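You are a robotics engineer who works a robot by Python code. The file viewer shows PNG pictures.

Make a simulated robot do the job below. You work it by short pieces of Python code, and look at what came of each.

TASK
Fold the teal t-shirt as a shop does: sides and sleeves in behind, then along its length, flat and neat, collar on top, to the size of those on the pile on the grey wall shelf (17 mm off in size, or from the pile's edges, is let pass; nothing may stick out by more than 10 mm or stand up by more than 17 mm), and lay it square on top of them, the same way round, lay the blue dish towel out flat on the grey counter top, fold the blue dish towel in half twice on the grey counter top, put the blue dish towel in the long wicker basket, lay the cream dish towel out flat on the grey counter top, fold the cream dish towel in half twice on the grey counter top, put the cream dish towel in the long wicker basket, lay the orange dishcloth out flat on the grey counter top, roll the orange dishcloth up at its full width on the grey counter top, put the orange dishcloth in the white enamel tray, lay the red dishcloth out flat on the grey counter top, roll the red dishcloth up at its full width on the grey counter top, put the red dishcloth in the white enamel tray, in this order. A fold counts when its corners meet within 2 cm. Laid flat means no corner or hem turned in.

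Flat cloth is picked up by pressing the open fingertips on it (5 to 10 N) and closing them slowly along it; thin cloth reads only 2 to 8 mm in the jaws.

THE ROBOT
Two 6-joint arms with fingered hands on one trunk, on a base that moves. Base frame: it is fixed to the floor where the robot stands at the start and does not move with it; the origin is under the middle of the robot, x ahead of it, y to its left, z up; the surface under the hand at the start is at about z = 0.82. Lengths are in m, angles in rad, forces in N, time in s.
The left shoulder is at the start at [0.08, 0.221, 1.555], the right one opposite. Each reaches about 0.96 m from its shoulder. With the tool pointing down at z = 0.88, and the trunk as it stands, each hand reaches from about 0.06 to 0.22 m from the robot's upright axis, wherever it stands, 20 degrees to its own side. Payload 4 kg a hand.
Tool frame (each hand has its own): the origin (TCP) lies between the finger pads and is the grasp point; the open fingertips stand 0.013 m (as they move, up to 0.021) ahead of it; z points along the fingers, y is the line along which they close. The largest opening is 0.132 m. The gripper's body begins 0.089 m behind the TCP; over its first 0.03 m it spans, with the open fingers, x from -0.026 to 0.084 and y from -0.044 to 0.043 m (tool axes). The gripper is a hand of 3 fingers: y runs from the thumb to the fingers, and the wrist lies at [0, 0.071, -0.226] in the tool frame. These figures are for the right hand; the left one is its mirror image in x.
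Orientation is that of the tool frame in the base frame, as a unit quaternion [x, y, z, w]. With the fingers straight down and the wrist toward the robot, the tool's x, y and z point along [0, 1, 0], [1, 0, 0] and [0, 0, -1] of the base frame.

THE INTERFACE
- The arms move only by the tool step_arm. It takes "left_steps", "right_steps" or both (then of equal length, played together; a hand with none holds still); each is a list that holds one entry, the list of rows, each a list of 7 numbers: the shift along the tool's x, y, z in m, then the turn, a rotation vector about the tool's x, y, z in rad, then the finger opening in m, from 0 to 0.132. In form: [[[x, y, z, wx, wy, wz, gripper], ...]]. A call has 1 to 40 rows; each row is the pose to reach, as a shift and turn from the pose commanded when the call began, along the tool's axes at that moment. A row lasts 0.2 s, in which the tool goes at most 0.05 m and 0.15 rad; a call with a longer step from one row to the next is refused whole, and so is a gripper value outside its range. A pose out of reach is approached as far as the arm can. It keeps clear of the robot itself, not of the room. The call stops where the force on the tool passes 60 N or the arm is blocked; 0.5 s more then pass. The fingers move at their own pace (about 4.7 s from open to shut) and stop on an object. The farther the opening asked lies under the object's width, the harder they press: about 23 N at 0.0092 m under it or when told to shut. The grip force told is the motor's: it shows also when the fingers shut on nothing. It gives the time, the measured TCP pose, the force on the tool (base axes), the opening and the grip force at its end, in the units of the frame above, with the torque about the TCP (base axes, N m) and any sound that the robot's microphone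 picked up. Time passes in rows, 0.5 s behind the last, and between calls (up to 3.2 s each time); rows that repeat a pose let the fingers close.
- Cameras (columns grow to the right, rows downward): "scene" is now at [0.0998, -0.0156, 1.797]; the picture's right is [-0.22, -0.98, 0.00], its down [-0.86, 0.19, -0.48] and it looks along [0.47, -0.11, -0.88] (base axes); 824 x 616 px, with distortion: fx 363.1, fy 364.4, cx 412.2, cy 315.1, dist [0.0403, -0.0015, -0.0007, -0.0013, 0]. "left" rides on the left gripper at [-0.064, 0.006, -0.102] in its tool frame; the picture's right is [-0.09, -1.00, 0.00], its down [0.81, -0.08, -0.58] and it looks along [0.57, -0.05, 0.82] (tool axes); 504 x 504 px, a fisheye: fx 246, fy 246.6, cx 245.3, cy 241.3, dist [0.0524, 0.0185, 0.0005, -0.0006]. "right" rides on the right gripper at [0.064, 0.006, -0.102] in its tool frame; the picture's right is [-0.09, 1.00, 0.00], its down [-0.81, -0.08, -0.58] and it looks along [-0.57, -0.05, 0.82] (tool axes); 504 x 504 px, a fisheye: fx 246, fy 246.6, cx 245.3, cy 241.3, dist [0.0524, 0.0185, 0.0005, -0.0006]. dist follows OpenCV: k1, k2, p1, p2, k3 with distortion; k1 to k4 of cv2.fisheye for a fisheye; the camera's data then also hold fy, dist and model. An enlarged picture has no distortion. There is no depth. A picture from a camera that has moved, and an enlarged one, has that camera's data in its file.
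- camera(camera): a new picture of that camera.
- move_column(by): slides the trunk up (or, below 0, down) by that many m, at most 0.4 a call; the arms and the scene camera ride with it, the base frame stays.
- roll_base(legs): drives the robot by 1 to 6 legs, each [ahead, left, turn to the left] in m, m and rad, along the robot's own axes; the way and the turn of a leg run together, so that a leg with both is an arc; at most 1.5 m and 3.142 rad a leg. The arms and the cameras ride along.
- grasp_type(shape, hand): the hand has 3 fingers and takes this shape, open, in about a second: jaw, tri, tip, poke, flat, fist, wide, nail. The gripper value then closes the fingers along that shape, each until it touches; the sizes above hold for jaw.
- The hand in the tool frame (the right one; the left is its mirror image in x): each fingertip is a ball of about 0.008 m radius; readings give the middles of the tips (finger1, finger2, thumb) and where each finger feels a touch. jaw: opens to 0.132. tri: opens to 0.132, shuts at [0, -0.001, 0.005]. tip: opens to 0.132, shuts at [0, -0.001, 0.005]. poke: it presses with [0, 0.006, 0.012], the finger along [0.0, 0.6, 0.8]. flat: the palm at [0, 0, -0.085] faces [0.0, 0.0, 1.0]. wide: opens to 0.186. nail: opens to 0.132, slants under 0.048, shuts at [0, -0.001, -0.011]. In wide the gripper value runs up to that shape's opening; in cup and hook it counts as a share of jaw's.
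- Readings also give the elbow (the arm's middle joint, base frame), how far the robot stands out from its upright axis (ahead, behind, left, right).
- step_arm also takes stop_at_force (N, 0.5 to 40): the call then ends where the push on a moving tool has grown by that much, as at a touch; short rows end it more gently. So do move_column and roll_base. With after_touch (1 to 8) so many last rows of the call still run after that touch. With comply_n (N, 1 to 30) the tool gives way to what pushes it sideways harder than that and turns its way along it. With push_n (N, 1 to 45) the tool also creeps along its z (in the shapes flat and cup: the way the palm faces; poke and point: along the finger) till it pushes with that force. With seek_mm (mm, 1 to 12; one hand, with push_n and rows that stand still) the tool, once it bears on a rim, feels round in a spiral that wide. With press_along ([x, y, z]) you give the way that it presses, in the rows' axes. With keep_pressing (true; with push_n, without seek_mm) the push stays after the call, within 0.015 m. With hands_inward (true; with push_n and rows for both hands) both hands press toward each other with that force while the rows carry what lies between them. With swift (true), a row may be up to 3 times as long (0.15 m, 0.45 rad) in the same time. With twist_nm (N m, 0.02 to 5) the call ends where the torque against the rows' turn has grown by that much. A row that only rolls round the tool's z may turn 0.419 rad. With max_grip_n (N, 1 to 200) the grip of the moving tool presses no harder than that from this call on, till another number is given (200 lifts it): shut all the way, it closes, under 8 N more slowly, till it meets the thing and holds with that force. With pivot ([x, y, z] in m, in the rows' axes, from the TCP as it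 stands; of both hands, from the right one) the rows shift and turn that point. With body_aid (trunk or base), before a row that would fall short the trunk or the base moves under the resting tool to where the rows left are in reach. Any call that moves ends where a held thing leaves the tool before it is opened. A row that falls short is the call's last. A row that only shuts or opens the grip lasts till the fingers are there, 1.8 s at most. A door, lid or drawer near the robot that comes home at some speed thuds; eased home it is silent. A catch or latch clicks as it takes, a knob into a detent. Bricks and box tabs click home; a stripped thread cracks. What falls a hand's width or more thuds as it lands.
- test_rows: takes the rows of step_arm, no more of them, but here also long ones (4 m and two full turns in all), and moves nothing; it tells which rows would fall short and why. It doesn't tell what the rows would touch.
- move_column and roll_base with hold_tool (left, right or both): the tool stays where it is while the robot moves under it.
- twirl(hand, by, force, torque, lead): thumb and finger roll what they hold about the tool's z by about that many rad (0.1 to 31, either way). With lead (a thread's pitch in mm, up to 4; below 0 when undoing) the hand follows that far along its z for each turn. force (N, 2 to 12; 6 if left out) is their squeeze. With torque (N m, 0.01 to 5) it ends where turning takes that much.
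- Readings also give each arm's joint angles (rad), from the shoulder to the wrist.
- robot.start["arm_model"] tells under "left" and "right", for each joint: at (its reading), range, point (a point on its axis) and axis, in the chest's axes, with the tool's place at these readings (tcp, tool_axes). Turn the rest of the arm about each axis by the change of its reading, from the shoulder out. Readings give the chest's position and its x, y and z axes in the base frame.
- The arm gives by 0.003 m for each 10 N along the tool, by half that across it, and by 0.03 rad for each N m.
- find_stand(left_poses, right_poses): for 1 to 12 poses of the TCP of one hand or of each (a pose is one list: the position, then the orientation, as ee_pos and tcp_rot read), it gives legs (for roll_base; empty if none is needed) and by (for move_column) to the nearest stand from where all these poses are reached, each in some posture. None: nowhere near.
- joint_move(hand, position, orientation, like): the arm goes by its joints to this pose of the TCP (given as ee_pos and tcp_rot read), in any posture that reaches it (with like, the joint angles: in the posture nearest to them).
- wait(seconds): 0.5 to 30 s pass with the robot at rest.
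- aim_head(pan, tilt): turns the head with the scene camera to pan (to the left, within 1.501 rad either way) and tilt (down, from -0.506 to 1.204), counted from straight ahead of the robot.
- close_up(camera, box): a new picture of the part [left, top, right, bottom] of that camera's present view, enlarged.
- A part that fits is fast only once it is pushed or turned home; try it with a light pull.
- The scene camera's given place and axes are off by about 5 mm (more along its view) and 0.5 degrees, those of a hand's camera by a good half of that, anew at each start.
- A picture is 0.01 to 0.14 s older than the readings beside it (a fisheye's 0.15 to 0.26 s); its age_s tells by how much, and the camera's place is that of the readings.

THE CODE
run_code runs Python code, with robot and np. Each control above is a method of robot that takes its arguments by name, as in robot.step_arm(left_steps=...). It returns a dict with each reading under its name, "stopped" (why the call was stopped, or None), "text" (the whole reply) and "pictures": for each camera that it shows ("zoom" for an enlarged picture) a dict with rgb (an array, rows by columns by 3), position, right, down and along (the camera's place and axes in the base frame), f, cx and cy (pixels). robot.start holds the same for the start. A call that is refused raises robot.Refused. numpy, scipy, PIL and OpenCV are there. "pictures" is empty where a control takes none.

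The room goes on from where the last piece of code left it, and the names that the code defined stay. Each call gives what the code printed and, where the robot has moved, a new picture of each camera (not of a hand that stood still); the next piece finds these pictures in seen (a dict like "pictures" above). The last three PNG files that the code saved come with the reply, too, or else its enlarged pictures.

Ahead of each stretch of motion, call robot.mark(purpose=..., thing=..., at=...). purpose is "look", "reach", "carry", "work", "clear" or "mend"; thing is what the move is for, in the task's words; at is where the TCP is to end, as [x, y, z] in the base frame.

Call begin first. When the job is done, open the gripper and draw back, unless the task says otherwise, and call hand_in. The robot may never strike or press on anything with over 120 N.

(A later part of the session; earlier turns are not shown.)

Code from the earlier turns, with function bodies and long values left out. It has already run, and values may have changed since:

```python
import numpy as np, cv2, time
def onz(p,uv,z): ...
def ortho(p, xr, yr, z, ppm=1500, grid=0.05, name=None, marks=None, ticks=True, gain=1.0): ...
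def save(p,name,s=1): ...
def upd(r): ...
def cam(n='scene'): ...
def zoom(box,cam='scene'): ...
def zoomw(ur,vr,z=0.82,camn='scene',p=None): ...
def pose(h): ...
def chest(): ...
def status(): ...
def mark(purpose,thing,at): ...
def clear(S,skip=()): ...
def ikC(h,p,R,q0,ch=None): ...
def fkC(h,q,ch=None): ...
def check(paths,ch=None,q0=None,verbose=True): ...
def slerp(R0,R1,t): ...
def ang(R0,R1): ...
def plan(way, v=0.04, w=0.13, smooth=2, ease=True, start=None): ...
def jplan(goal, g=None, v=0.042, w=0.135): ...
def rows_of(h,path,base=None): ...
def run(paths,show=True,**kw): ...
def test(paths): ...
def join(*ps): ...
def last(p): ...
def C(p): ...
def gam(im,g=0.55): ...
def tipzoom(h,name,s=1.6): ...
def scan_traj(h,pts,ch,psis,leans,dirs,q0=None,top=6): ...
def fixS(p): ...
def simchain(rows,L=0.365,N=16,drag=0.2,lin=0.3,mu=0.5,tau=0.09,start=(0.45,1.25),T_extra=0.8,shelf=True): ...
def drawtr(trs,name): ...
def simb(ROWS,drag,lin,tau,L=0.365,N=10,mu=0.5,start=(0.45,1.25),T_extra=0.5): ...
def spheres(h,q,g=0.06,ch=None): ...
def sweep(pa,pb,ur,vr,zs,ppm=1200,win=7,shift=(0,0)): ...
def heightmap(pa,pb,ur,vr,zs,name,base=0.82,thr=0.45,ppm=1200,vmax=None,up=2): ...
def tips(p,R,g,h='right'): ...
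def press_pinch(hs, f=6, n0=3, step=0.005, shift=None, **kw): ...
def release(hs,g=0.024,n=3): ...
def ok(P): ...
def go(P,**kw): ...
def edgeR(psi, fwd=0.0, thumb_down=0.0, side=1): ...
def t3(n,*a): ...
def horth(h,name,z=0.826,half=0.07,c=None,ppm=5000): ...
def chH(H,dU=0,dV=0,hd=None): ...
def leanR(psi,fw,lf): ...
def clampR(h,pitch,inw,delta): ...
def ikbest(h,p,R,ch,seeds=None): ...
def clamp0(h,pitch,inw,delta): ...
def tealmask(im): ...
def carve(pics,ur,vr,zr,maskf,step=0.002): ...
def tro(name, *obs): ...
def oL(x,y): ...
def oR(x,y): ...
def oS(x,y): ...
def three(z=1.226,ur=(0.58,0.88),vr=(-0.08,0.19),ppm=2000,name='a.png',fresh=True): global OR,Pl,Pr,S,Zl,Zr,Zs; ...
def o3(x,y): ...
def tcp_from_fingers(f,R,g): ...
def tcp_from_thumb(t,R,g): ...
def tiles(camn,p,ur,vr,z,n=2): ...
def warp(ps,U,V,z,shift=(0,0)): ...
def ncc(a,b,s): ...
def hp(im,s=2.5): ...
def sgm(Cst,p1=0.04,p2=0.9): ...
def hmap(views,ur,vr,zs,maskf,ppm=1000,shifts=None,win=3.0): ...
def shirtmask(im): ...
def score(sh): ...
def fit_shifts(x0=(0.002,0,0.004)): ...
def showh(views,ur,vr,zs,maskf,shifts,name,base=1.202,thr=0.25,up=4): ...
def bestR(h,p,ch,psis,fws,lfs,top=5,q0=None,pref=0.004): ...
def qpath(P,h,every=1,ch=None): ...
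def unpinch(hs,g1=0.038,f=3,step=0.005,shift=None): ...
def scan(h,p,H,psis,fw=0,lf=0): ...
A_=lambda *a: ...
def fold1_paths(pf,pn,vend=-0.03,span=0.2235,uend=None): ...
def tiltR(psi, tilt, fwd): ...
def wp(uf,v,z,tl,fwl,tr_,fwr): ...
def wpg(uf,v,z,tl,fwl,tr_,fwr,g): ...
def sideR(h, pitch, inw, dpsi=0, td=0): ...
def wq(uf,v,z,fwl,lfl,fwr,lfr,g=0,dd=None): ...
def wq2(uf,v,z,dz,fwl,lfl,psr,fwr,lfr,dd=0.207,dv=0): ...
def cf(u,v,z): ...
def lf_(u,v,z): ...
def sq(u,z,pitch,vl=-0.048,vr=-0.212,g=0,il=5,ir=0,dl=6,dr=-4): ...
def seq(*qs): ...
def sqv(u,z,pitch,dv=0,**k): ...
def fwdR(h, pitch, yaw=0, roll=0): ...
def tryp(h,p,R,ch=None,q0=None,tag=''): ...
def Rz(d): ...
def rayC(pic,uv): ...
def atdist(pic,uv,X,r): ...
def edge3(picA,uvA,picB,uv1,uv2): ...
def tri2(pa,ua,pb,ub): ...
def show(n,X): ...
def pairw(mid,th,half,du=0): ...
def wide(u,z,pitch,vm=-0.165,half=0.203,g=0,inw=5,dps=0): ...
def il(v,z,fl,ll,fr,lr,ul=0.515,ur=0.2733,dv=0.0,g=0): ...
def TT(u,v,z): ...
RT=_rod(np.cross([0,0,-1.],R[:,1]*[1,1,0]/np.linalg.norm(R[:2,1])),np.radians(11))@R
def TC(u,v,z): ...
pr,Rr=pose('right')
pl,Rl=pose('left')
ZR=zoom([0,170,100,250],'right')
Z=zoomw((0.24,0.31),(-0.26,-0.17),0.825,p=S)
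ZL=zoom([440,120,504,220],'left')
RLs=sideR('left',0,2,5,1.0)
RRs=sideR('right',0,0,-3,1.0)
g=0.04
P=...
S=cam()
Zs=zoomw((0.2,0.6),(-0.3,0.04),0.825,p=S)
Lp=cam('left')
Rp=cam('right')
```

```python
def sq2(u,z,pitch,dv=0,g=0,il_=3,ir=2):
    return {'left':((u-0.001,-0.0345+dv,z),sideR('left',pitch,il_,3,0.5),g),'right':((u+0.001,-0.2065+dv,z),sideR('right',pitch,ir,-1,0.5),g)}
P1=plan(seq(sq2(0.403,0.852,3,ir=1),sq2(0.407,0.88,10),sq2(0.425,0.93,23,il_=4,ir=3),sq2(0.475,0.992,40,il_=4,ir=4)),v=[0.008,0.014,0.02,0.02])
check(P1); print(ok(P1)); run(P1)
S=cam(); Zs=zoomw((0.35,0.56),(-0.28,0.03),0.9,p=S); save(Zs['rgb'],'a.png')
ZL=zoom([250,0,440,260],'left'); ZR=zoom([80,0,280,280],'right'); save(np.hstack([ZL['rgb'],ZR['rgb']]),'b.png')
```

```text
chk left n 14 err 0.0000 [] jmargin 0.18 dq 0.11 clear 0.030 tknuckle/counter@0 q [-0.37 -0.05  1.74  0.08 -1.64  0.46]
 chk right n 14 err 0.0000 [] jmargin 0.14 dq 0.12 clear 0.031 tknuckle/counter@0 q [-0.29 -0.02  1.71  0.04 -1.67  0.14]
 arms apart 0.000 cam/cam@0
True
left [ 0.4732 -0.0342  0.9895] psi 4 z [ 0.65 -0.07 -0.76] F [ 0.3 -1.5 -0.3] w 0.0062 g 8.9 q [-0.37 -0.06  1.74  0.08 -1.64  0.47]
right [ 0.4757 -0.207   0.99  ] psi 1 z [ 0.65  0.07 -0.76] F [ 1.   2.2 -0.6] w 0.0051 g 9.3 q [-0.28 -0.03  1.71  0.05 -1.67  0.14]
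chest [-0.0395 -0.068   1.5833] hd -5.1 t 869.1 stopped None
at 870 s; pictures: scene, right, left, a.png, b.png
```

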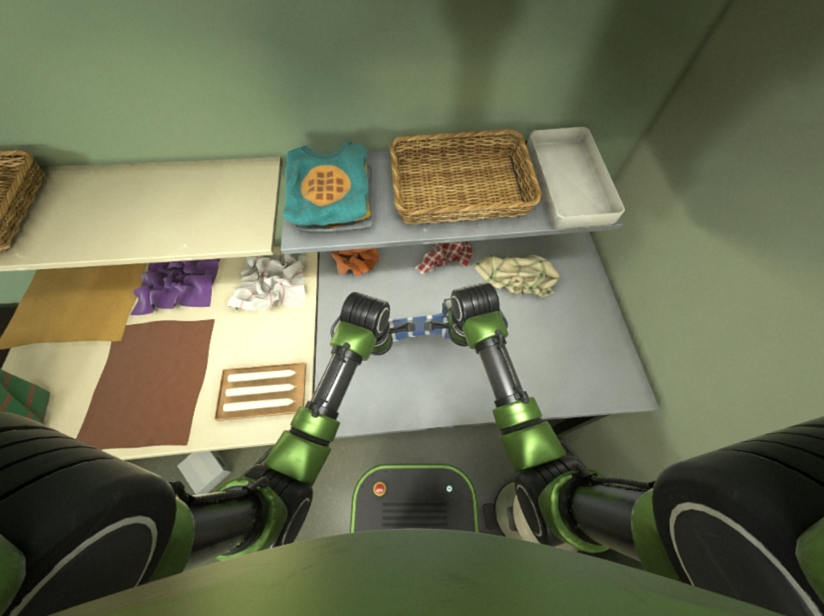

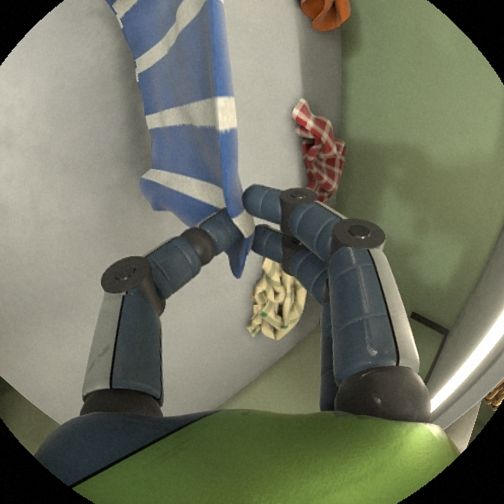

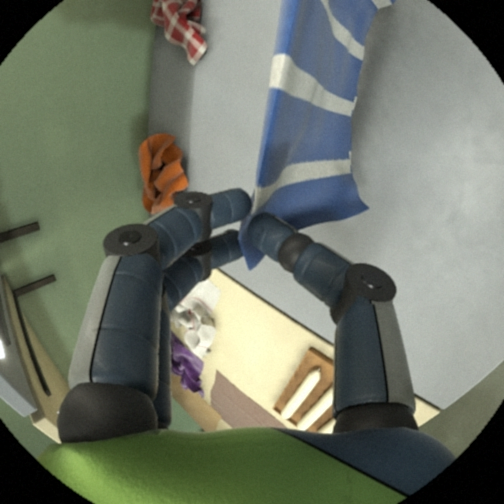

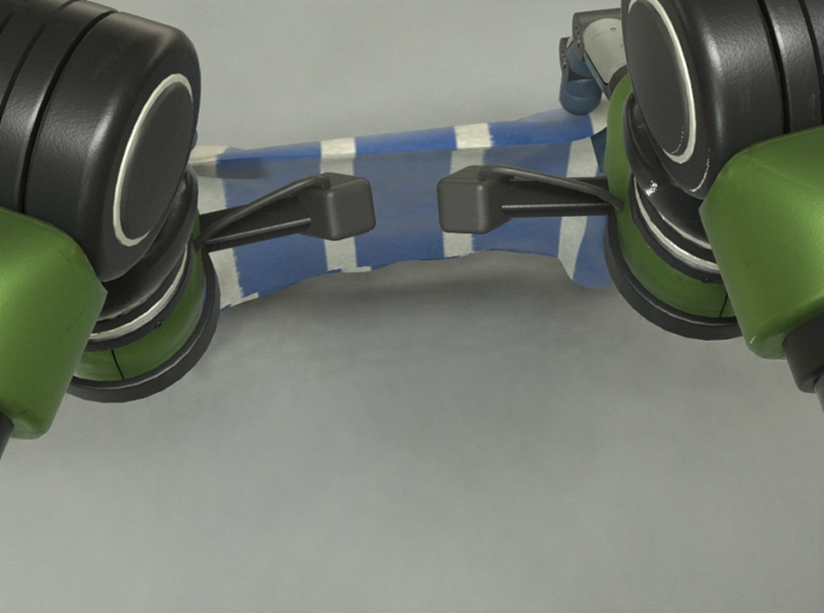

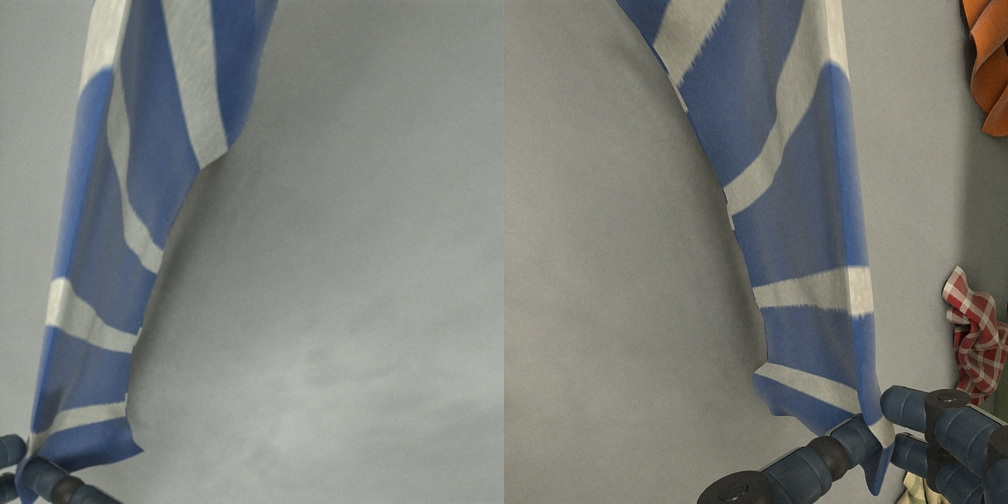

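```python
k=dict(il_=4,ir=4)
P=plan(seq(sq2(0.51,0.99,42,0.003,**k),sq2(0.50,0.974,42,0.003,**k),sq2(0.455,0.945,43,0.0,**k),sq2(0.405,0.905,44,-0.004,**k)),v=[0.015,0.016,0.024,0.024],smooth=1)
check(P); print(ok(P)); run(P)
S=cam(); Zs=zoomw((0.35,0.58),(-0.28,0.03),0.84,p=S); ortho(Zs,(0.35,0.56),(-0.28,0.03),0.826,2500,name='b.png')
Z=zoomw((0.45,0.54),(-0.27,-0.16),0.826,p=S); ortho(Z,(0.44,0.54),(-0.27,-0.16),0.826,7000,name='a.png',gain=1.2)
```

```text
chk left n 10 err 0.0000 [] jmargin 0.38 dq 0.05 clear 0.057 tknuckle/counter@9 q [-0.51 -0.21  1.61  0.03 -1.29  0.59]
 chk right n 10 err 0.0001 [] jmargin 0.35 dq 0.05 clear 0.056 tknuckle/counter@9 q [-0.33 -0.21  1.61  0.02 -1.32  0.18]
 arms apart 0.011 cam/cam@3
True
left [ 0.4034 -0.0371  0.905 ] psi 4 z [ 0.69 -0.07 -0.72] F [-0.2 -1.7  0.1] w 0.0062 g 9.5 q [-0.51 -0.21  1.62  0.03 -1.3   0.58]
right [ 0.4059 -0.2109  0.9051] psi 2 z [ 0.7   0.07 -0.71] F [ 0.1  2.3 -0.9] w 0.0045 g 8.8 q [-0.34 -0.22  1.62  0.02 -1.32  0.18]
chest [-0.0405 -0.0679  1.5833] hd -5.1 t 872.6 stopped None
at 873 s; pictures: scene, right, left, b.png, a.png
```

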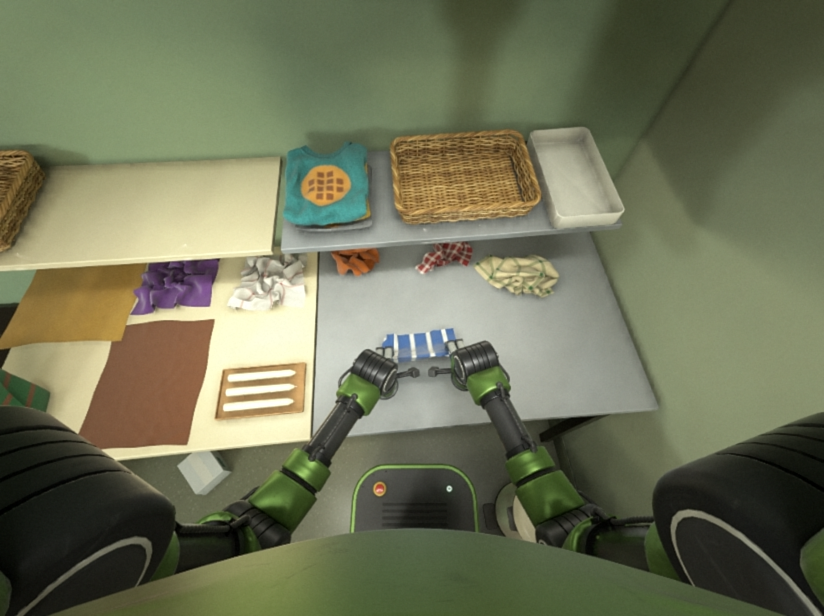

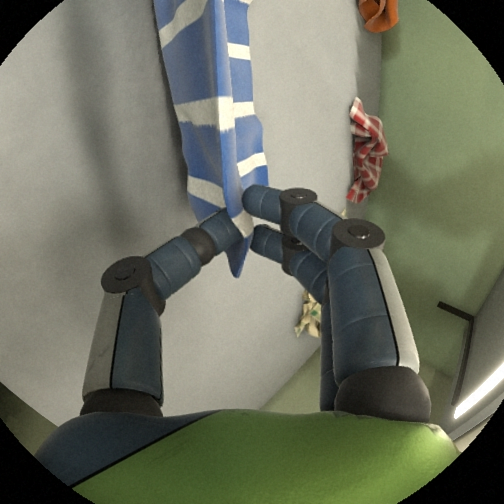

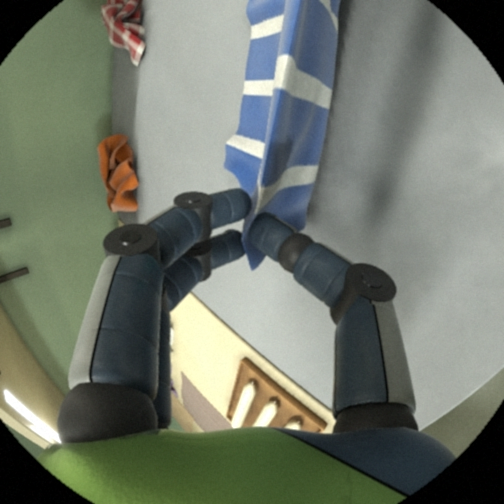

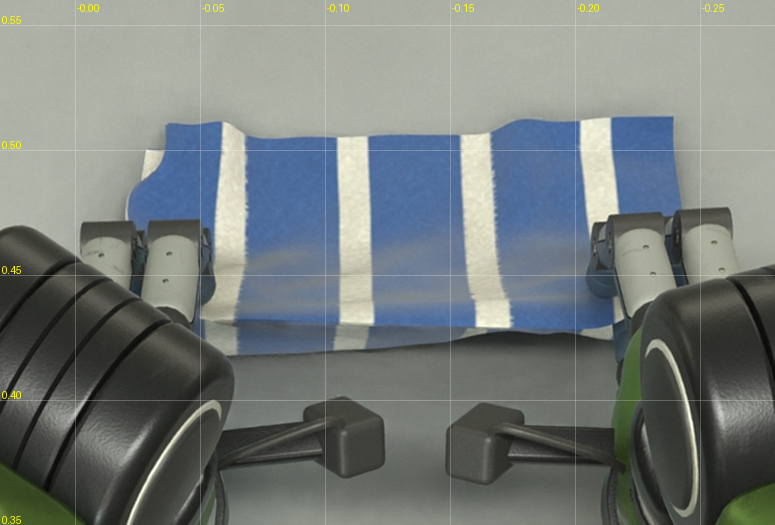

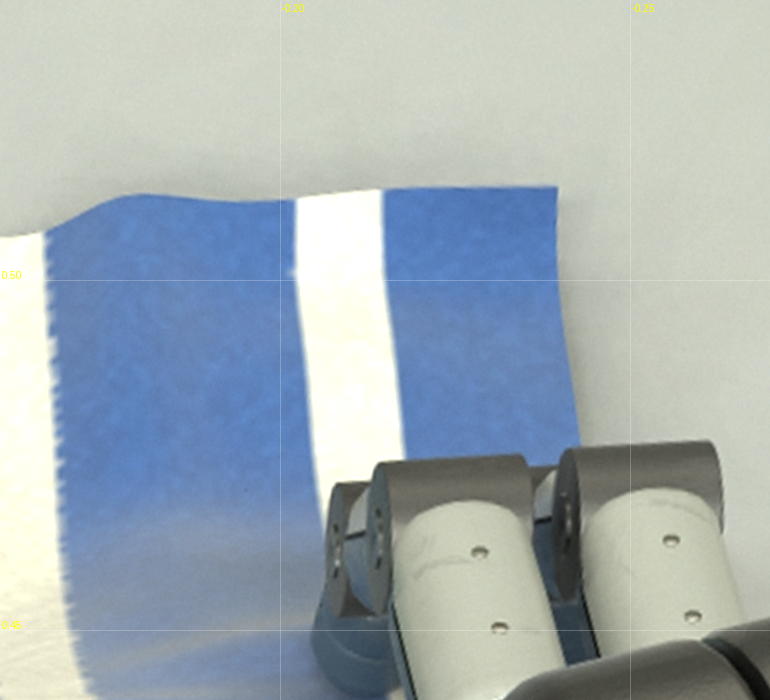

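```python
P=plan(seq(sq2(0.368,0.874,44,-0.004,**k),sq2(0.335,0.852,42,-0.004,**k)),v=0.013,smooth=1)
check(P); print(ok(P)); run(P)
S=cam(); Zs=zoomw((0.3,0.55),(-0.28,0.03),0.84,p=S); ortho(Zs,(0.3,0.53),(-0.28,0.03),0.826,2500,name='b.png')
Z=zoomw((0.42,0.51),(-0.27,-0.16),0.826,p=S); ortho(Z,(0.41,0.51),(-0.27,-0.16),0.826,7000,name='a.png',gain=1.2)
```

```text
chk left n 8 err 0.0001 [] jmargin 0.72 dq 0.03 clear 0.006 tknuckle/counter@7 q [-0.66 -0.28  1.52  0.04 -1.15  0.72]
 chk right n 8 err 0.0000 [] jmargin 0.70 dq 0.03 clear 0.005 tknuckle/counter@7 q [-0.39 -0.31  1.55  0.03 -1.18  0.23]
 arms apart 0.011 cam/cam@6
True
left [ 0.3342 -0.0386  0.8516] psi 4 z [ 0.68 -0.07 -0.73] F [ 0.2 -1.2  0.5] w 0.0062 g 9.1 q [-0.66 -0.29  1.52  0.04 -1.14  0.73]
right [ 0.3361 -0.2106  0.8513] psi 1 z [ 0.68  0.07 -0.73] F [ 0.3  1.4 -0.2] w 0.0045 g 8.9 q [-0.4  -0.32  1.55  0.03 -1.17  0.24]
chest [-0.0411 -0.0678  1.5833] hd -5.1 t 874.6 stopped None
at 875 s; pictures: scene, right, left, b.png, a.png
```

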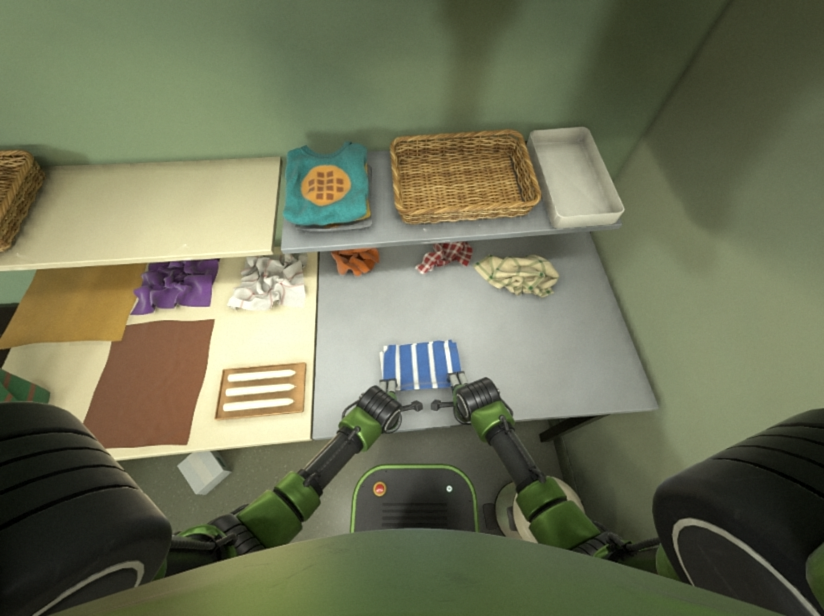

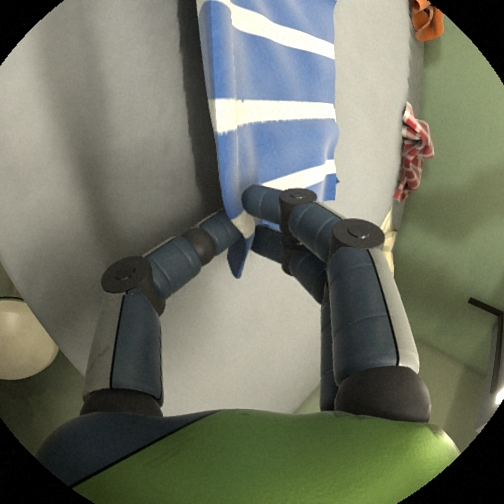

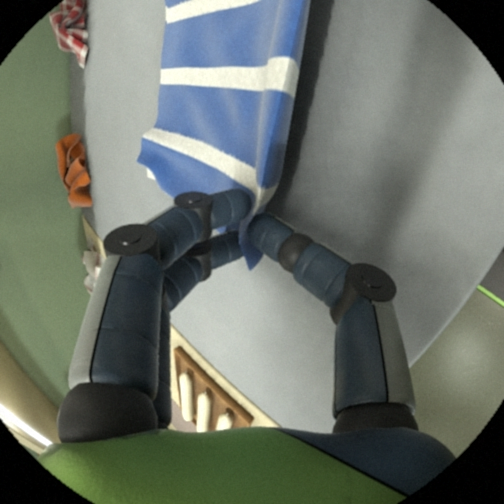

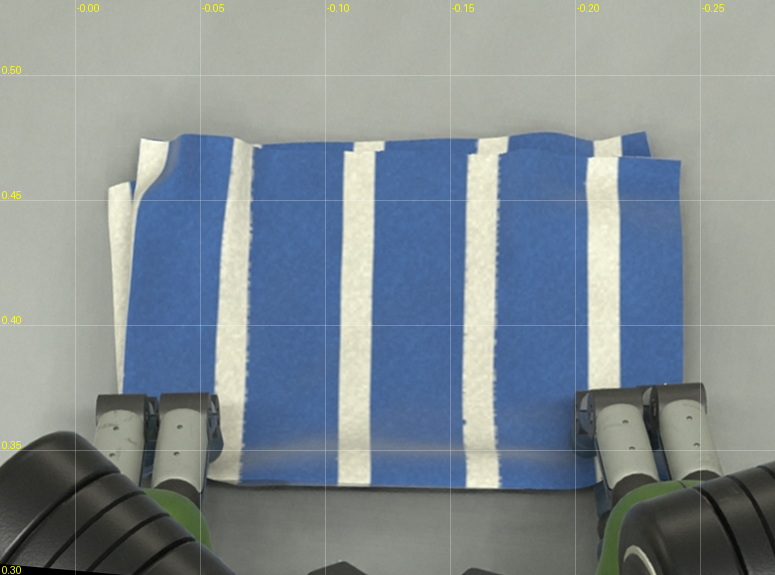

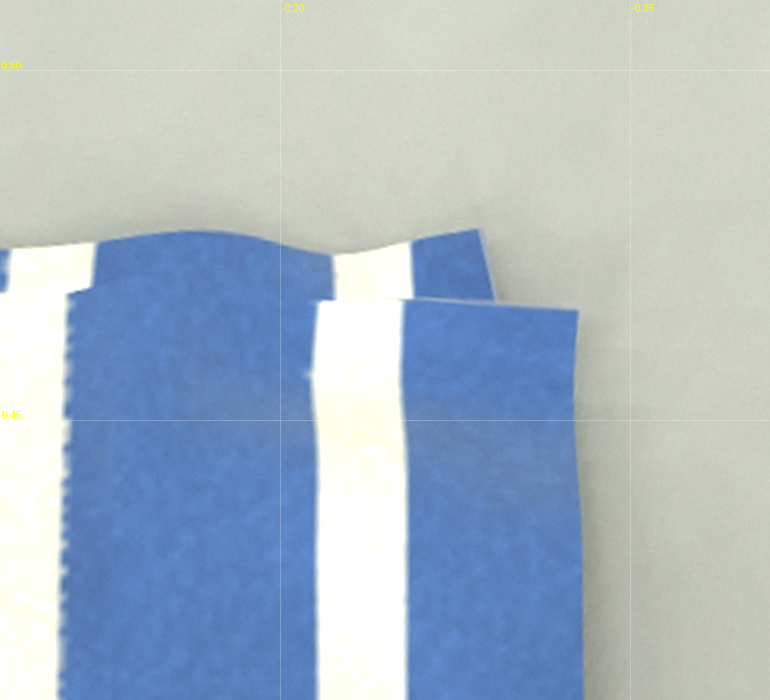

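```python
P=plan({'left':[((0.309,-0.038,0.851),Rz(5)@sideR('left',42,4,3,0.5),0)],'right':[((0.335,-0.2075,0.850),Rz(4)@sideR('right',42,4,-1,0.5),0)]},v=0.008)
check(P); print(ok(P)); run(P)
S=cam(); Zs=zoomw((0.3,0.55),(-0.28,0.03),0.84,p=S); ortho(Zs,(0.28,0.51),(-0.28,0.03),0.826,2500,name='b.png')
Z=zoomw((0.42,0.51),(-0.26,-0.15),0.826,p=S); ortho(Z,(0.40,0.50),(-0.26,-0.15),0.826,7000,name='a.png',gain=1.2)
```

```text
chk left n 6 err 0.0001 [] jmargin 0.84 dq 0.05 clear 0.005 tknuckle/counter@5 q [-0.76 -0.31  1.54  0.02 -1.13  0.92]
 chk right n 6 err 0.0000 [] jmargin 0.83 dq 0.02 clear 0.003 tknuckle/counter@5 q [-0.38 -0.31  1.54  0.04 -1.18  0.15]
 arms apart 0.010 cam/cam@3
True
left [ 0.3085 -0.038   0.8512] psi 9 z [ 0.68 -0.01 -0.74] F [ 0.4 -0.7  0.6] w 0.0062 g 9.1 q [-0.76 -0.32  1.55  0.02 -1.13  0.92]
right [ 0.3353 -0.2065  0.8498] psi 5 z [ 0.67  0.11 -0.74] F [ 0.6  1.1 -0.1] w 0.0045 g 8.7 q [-0.39 -0.32  1.54  0.03 -1.18  0.16]
chest [-0.0411 -0.0678  1.5833] hd -5.1 t 877.5 stopped None
at 877 s; pictures: scene, right, left, b.png, a.png
```

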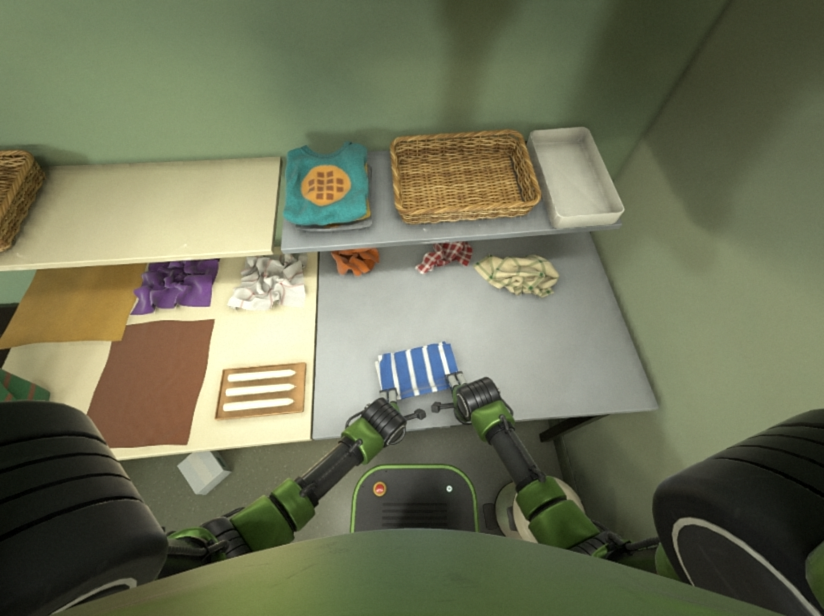

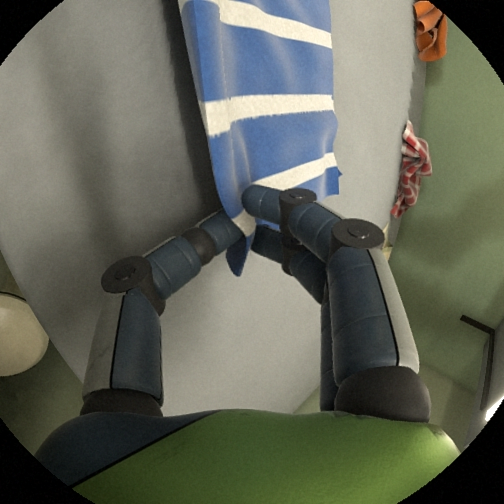

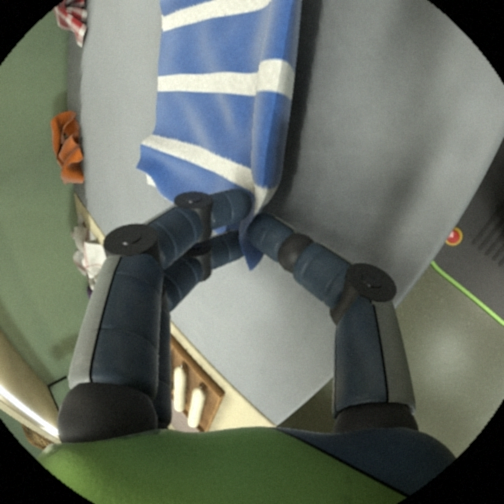

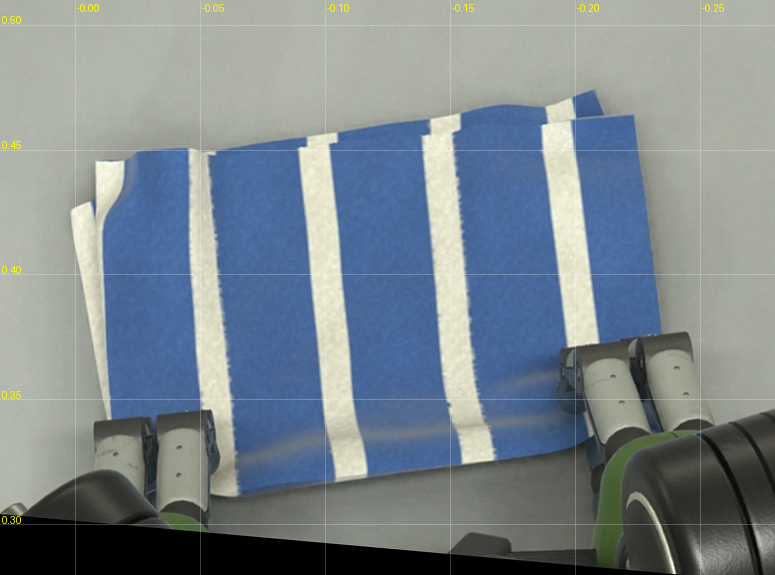

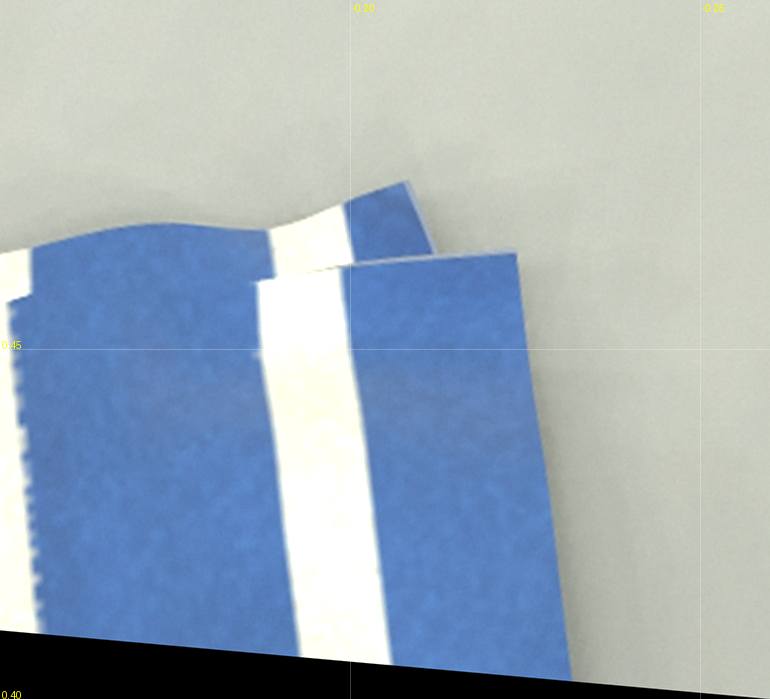

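```python
a={h:pose(h) for h in ('left','right')}
th={h:tips(a[h][0],a[h][1],0)[2] for h in a}
P2={h:[(tcp_from_thumb(th[h],a[h][1],g),a[h][1],g) for g in (0.009,0.015,0.021,0.027)] for h in a}
P3=plan({h:[(P2[h][-1][0]+[-0.03,-0.004,-0.001],a[h][1],0.03),(P2[h][-1][0]+[-0.036,-0.004,0.03],a[h][1],0.03)] for h in a},v=0.012,start=last(P2))
RV=leanR(-125,-6,12)
P4=plan({'right':[((0.37,-0.26,0.90),leanR(-50,18,5),0.045),((0.46,-0.265,0.885),leanR(-105,0,10),0.06),((0.485,-0.255,0.858),RV,0.07)],
         'left':[((0.31,-0.03,0.895),leanR(30,20,-2),0.03),((0.36,-0.045,0.88),leanR(60,6,0),0.028),((0.38,-0.05,0.865),leanR(75,0,0),0.028)]},v=0.03,start=last(P3))
P=join(P2,P3,P4); mark('clear','blue dish towel',(0.485,-0.255,0.858)); print(len(P['left'])); go(P,minclear=0.002)
S=cam(); Zs=zoomw((0.28,0.55),(-0.28,0.03),0.84,p=S); ortho(Zs,(0.28,0.51),(-0.28,0.03),0.826,2500,name='b.png')
```

```text
34
 chk left n 34 err 0.0001 [] jmargin 0.51 dq 0.06 clear 0.006 tknuckle/counter@0 q [-0.27  0.01  1.31  0.72 -1.33  1.48]
 chk right n 34 err 0.0001 [] jmargin 0.33 dq 0.10 clear 0.005 tknuckle/counter@0 q [ 0.05  0.33  0.82  0.92 -1.11  1.7 ]
 arms apart 0.009 cam/cam@0
left [ 0.3804 -0.05    0.8647] psi 75 z [ 0.   -0.01 -1.  ] F [-0.5 -1.7 -0.4] w 0.0275 g 0.1 q [-0.26 -0.    1.34  0.72 -1.32  1.48]
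right [ 0.4854 -0.2549  0.8583] psi -126 z [-0.11  0.21 -0.97] F [1.6 0.8 1.1] w 0.0693 g 0.0 q [ 0.05  0.32  0.85  0.92 -1.12  1.71]
chest [-0.0391 -0.0683  1.5832] hd -5.1 t 884.8 stopped None
at 885 s; pictures: scene, right, left, b.png
```

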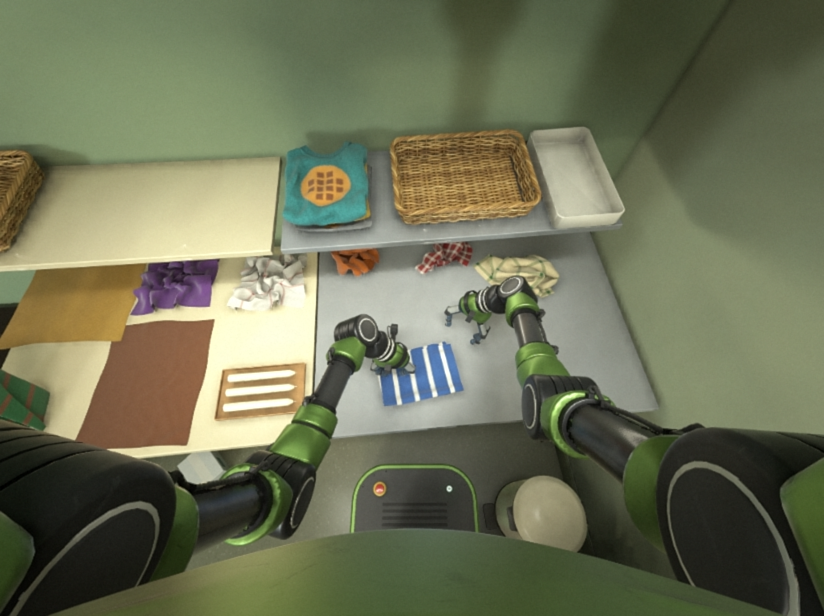

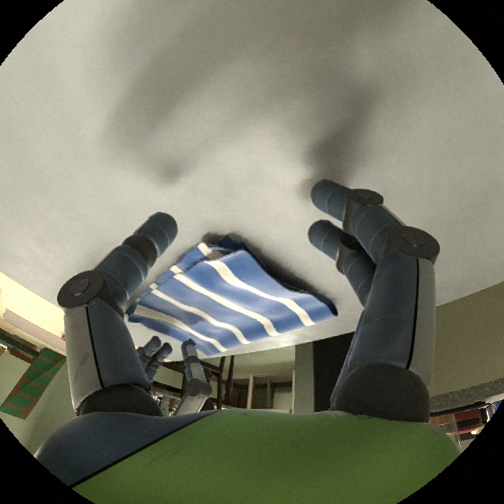

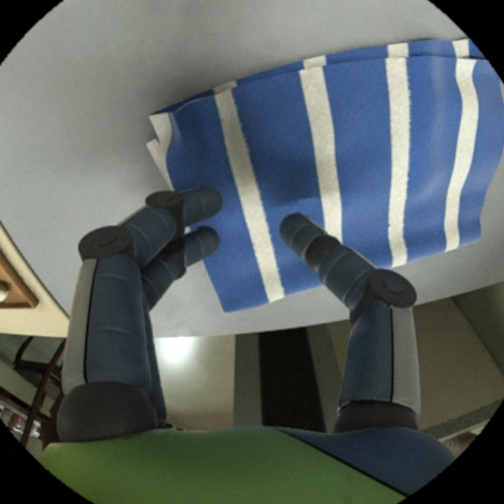

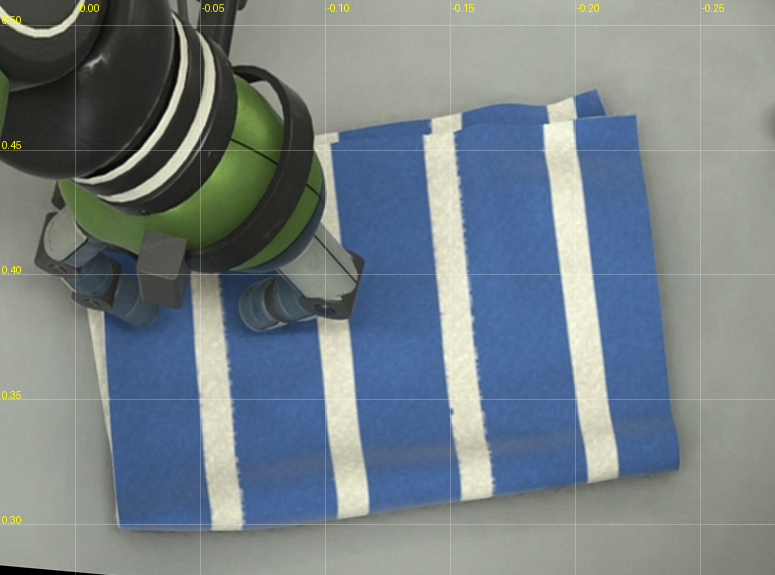

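```python
ZR=zoom([185,215,275,305],'right'); save(np.clip(255*(ZR['rgb']/255.)**0.6,0,255).astype(np.uint8),'a.png')
ZR2=zoom([120,200,350,370],'right'); save(np.clip(255*(ZR2['rgb']/255.)**0.7,0,255).astype(np.uint8),'b.png')
Z=zoomw((0.42,0.51),(-0.26,-0.15),0.826,p=S); save(Z['rgb'],'c.png')
```

```text
at 885 s; pictures: a.png, b.png, c.png
```

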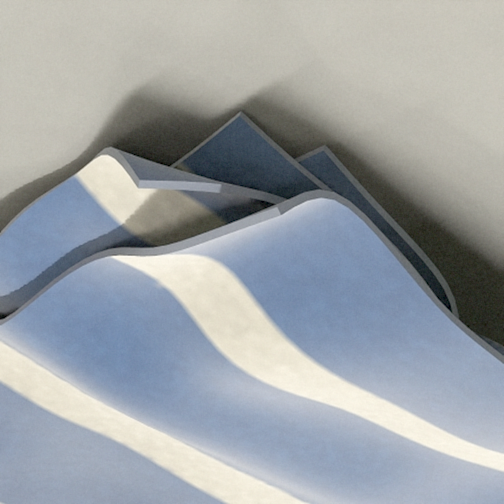

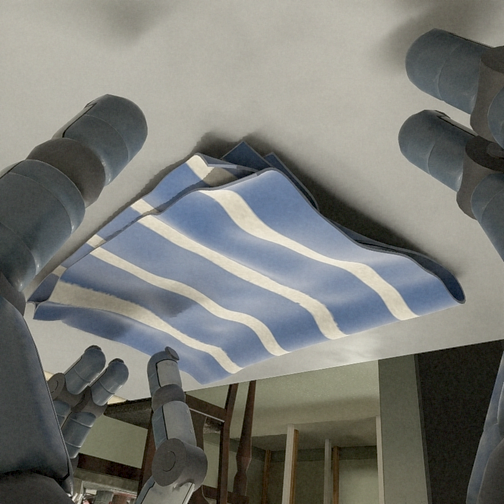

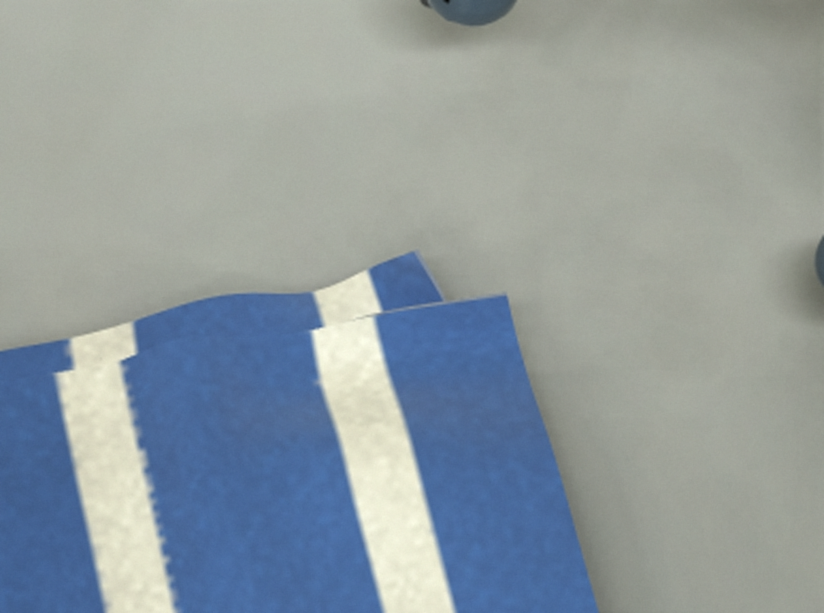

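```python
def tri2(pa,ua,pb,ub,w=0.7):
    o1,d1=rayC(pa,ua); o2,d2=rayC(pb,ub)
    t=np.linalg.lstsq(np.stack([d1,-d2],1),o2-o1,rcond=None)[0]; a=o1+t[0]*d1; b=o2+t[1]*d2
    return w*a+(1-w)*b, np.linalg.norm(a-b)
cs={}
for n,uv,uv2 in [('B',(140,185),(416,252)),('C',(281,212),(507,295))]:
    X=tri2(ZR,uv,Z,uv2,1.0); cs[n]=X[0]; print(n,np.round(X[0],4),round(X[1],4))
for n,uv,z in [('NT',(240,113),0.825),('A',(325,147),0.822)]:
    cs[n]=np.array(onz(ZR,uv,z)); print(n,np.round(cs[n],4),np.round(onz(ZR,uv,z+0.003),4))
import itertools
for a_,b_ in itertools.combinations(cs,2): print(a_,b_,round(np.linalg.norm(cs[a_]-cs[b_]),4),round(np.linalg.norm((cs[a_]-cs[b_])[:2]),4))
```

```text
B [ 0.47   -0.2071  0.8362] 0.0006
C [ 0.4588 -0.2217  0.8398] 0.0012
NT [ 0.4646 -0.2173  0.825 ] [ 0.4666 -0.2198  0.828 ]
A [ 0.451  -0.2197  0.822 ] [ 0.4533 -0.2221  0.825 ]
B C 0.0187 0.0184
B NT 0.0161 0.0115
B A 0.0268 0.0228
C NT 0.0165 0.0073
C A 0.0195 0.0081
NT A 0.0141 0.0138
at 885 s; pictures: none, as the robot has not moved
```

```python
g=0.06
def TT(u,v,z): return (tcp_from_thumb((u,v,z),RT,0.06),RT,0.06)
mark('mend','blue dish towel',TT(0.463,-0.213,0.831)[0])
RA=leanR(80,0,0)
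P=plan({'right':[TT(0.475,-0.205,0.852),TT(0.467,-0.193,0.842),TT(0.464,-0.194,0.8335),TT(0.4635,-0.195,0.8295)],
        'left':[((0.405,-0.05,0.855),RA,0.028),((0.415,-0.055,0.845),RA,0.028),((0.415,-0.055,0.838),RA,0.028),((0.415,-0.055,0.8345),RA,0.028)]},v=[0.012,0.008,0.004,0.003],smooth=1)
go(P,minclear=0.005)
horth('right','c.png',z=0.828,half=0.04,c=(0.455,-0.205),ppm=9000)
```

```text
chk right n 11 err 0.0001 [] jmargin 0.88 dq 0.15 clear 0.023 tknuckle/counter@10 q [-0.26  0.09  1.17  0.39 -0.85  2.03]
 chk left n 11 err 0.0001 [] jmargin 0.69 dq 0.04 clear 0.031 tknuckle/counter@10 q [-0.25  0.13  1.08  0.75 -1.19  1.45]
 arms apart 0.051 palm/palm@7
left [ 0.4153 -0.0549  0.8371] psi 80 z [ 0.  0. -1.] F [-1.  -0.6  7.2] w 0.0285 g 0.0 q [-0.25  0.12  1.1   0.75 -1.2   1.46]
right [ 0.443  -0.2261  0.8423] psi -122 z [ 0.04 -0.24 -0.97] F [1.8 1.8 1.7] w 0.0602 g 0.1 q [-0.26  0.08  1.18  0.39 -0.86  2.03]
chest [-0.0407 -0.0677  1.5835] hd -5.1 t 887.4 stopped None
at 887 s; pictures: scene, right, left, c.png
```

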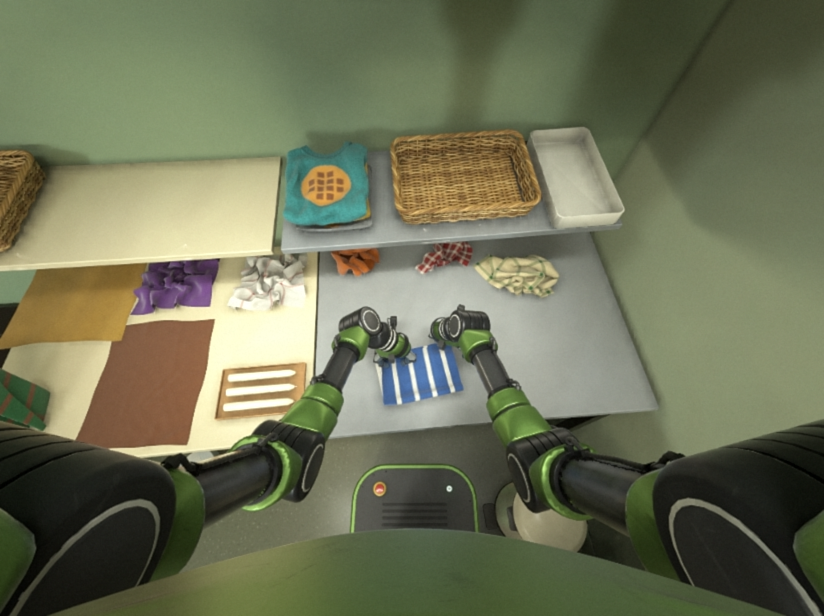

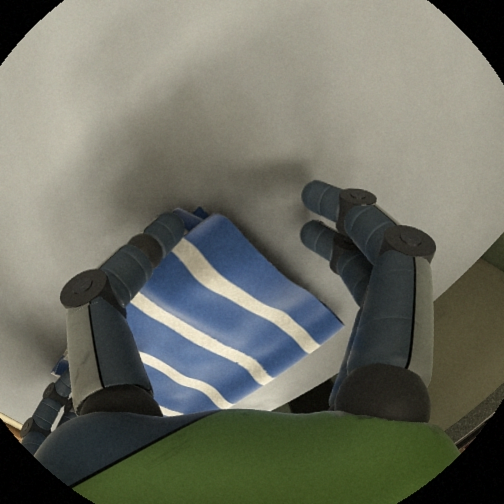

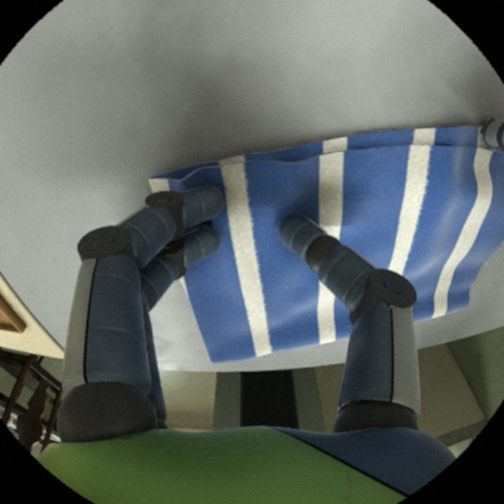

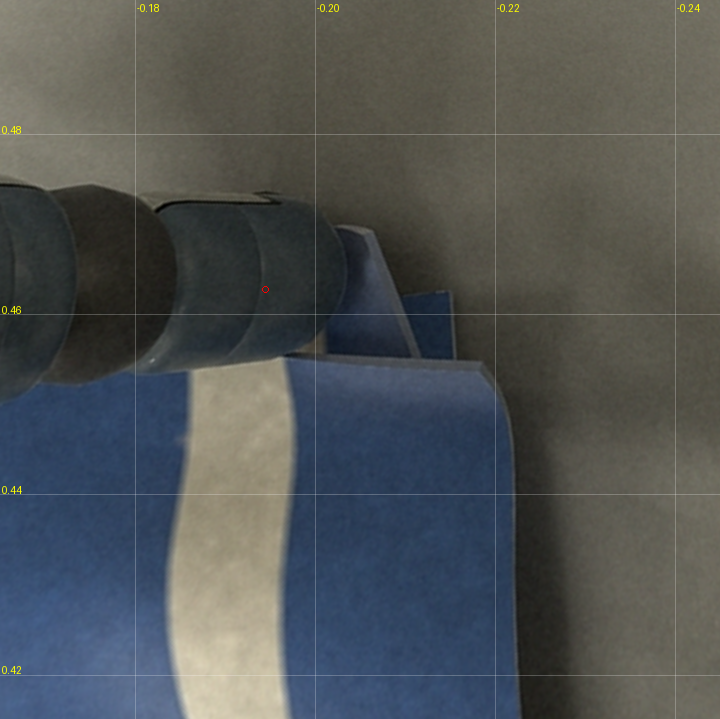

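```python
P1=plan({'right':[TT(0.4632,-0.196,0.8283),TT(0.461,-0.2135,0.8283)]},v=0.003,smooth=1)
P2=plan({'right':[TT(0.463,-0.215,0.836),TT(0.466,-0.214,0.852),TT(0.452,-0.214,0.853),TT(0.4525,-0.2155,0.8325)]},v=[0.004,0.008,0.008,0.005],smooth=1,start=last(P1))
Pw={'right':[P2['right'][-1]]*2}
P3=plan({'right':[TT(0.4525,-0.2155,0.853),((0.485,-0.255,0.858),RV,0.07)]},v=[0.007,0.015],smooth=1,start=last(P2))
P=join(P1,P2,Pw,P3); print(len(P['right'])); go(P,minclear=0.005)
S=cam(); ZR=zoom([185,215,275,305],'right'); save(np.clip(255*(ZR['rgb']/255.)**0.6,0,255).astype(np.uint8),'a.png')
Z=zoomw((0.42,0.51),(-0.26,-0.15),0.826,p=S); save(Z['rgb'],'c.png')
```

```text
29
 chk right n 29 err 0.0001 [] jmargin 0.79 dq 0.16 clear 0.022 tknuckle/counter@7 q [ 0.05  0.33  0.82  0.92 -1.11  1.7 ]
 arms apart 0.053 palm/palm@0
left [ 0.4162 -0.0554  0.8365] psi 80 z [ 0.  0. -1.] F [ 0.5 -0.5  5.3] w 0.0259 g 0.2 q [-0.25  0.12  1.1   0.75 -1.2   1.46]
right [ 0.4848 -0.2558  0.8564] psi -126 z [-0.11  0.21 -0.97] F [1.4 0.9 1.3] w 0.0688 g 0.0 q [ 0.05  0.32  0.85  0.92 -1.11  1.71]
chest [-0.0392 -0.0684  1.5833] hd -5.1 t 893.9 stopped None
at 894 s; pictures: scene, right, a.png, c.png
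```

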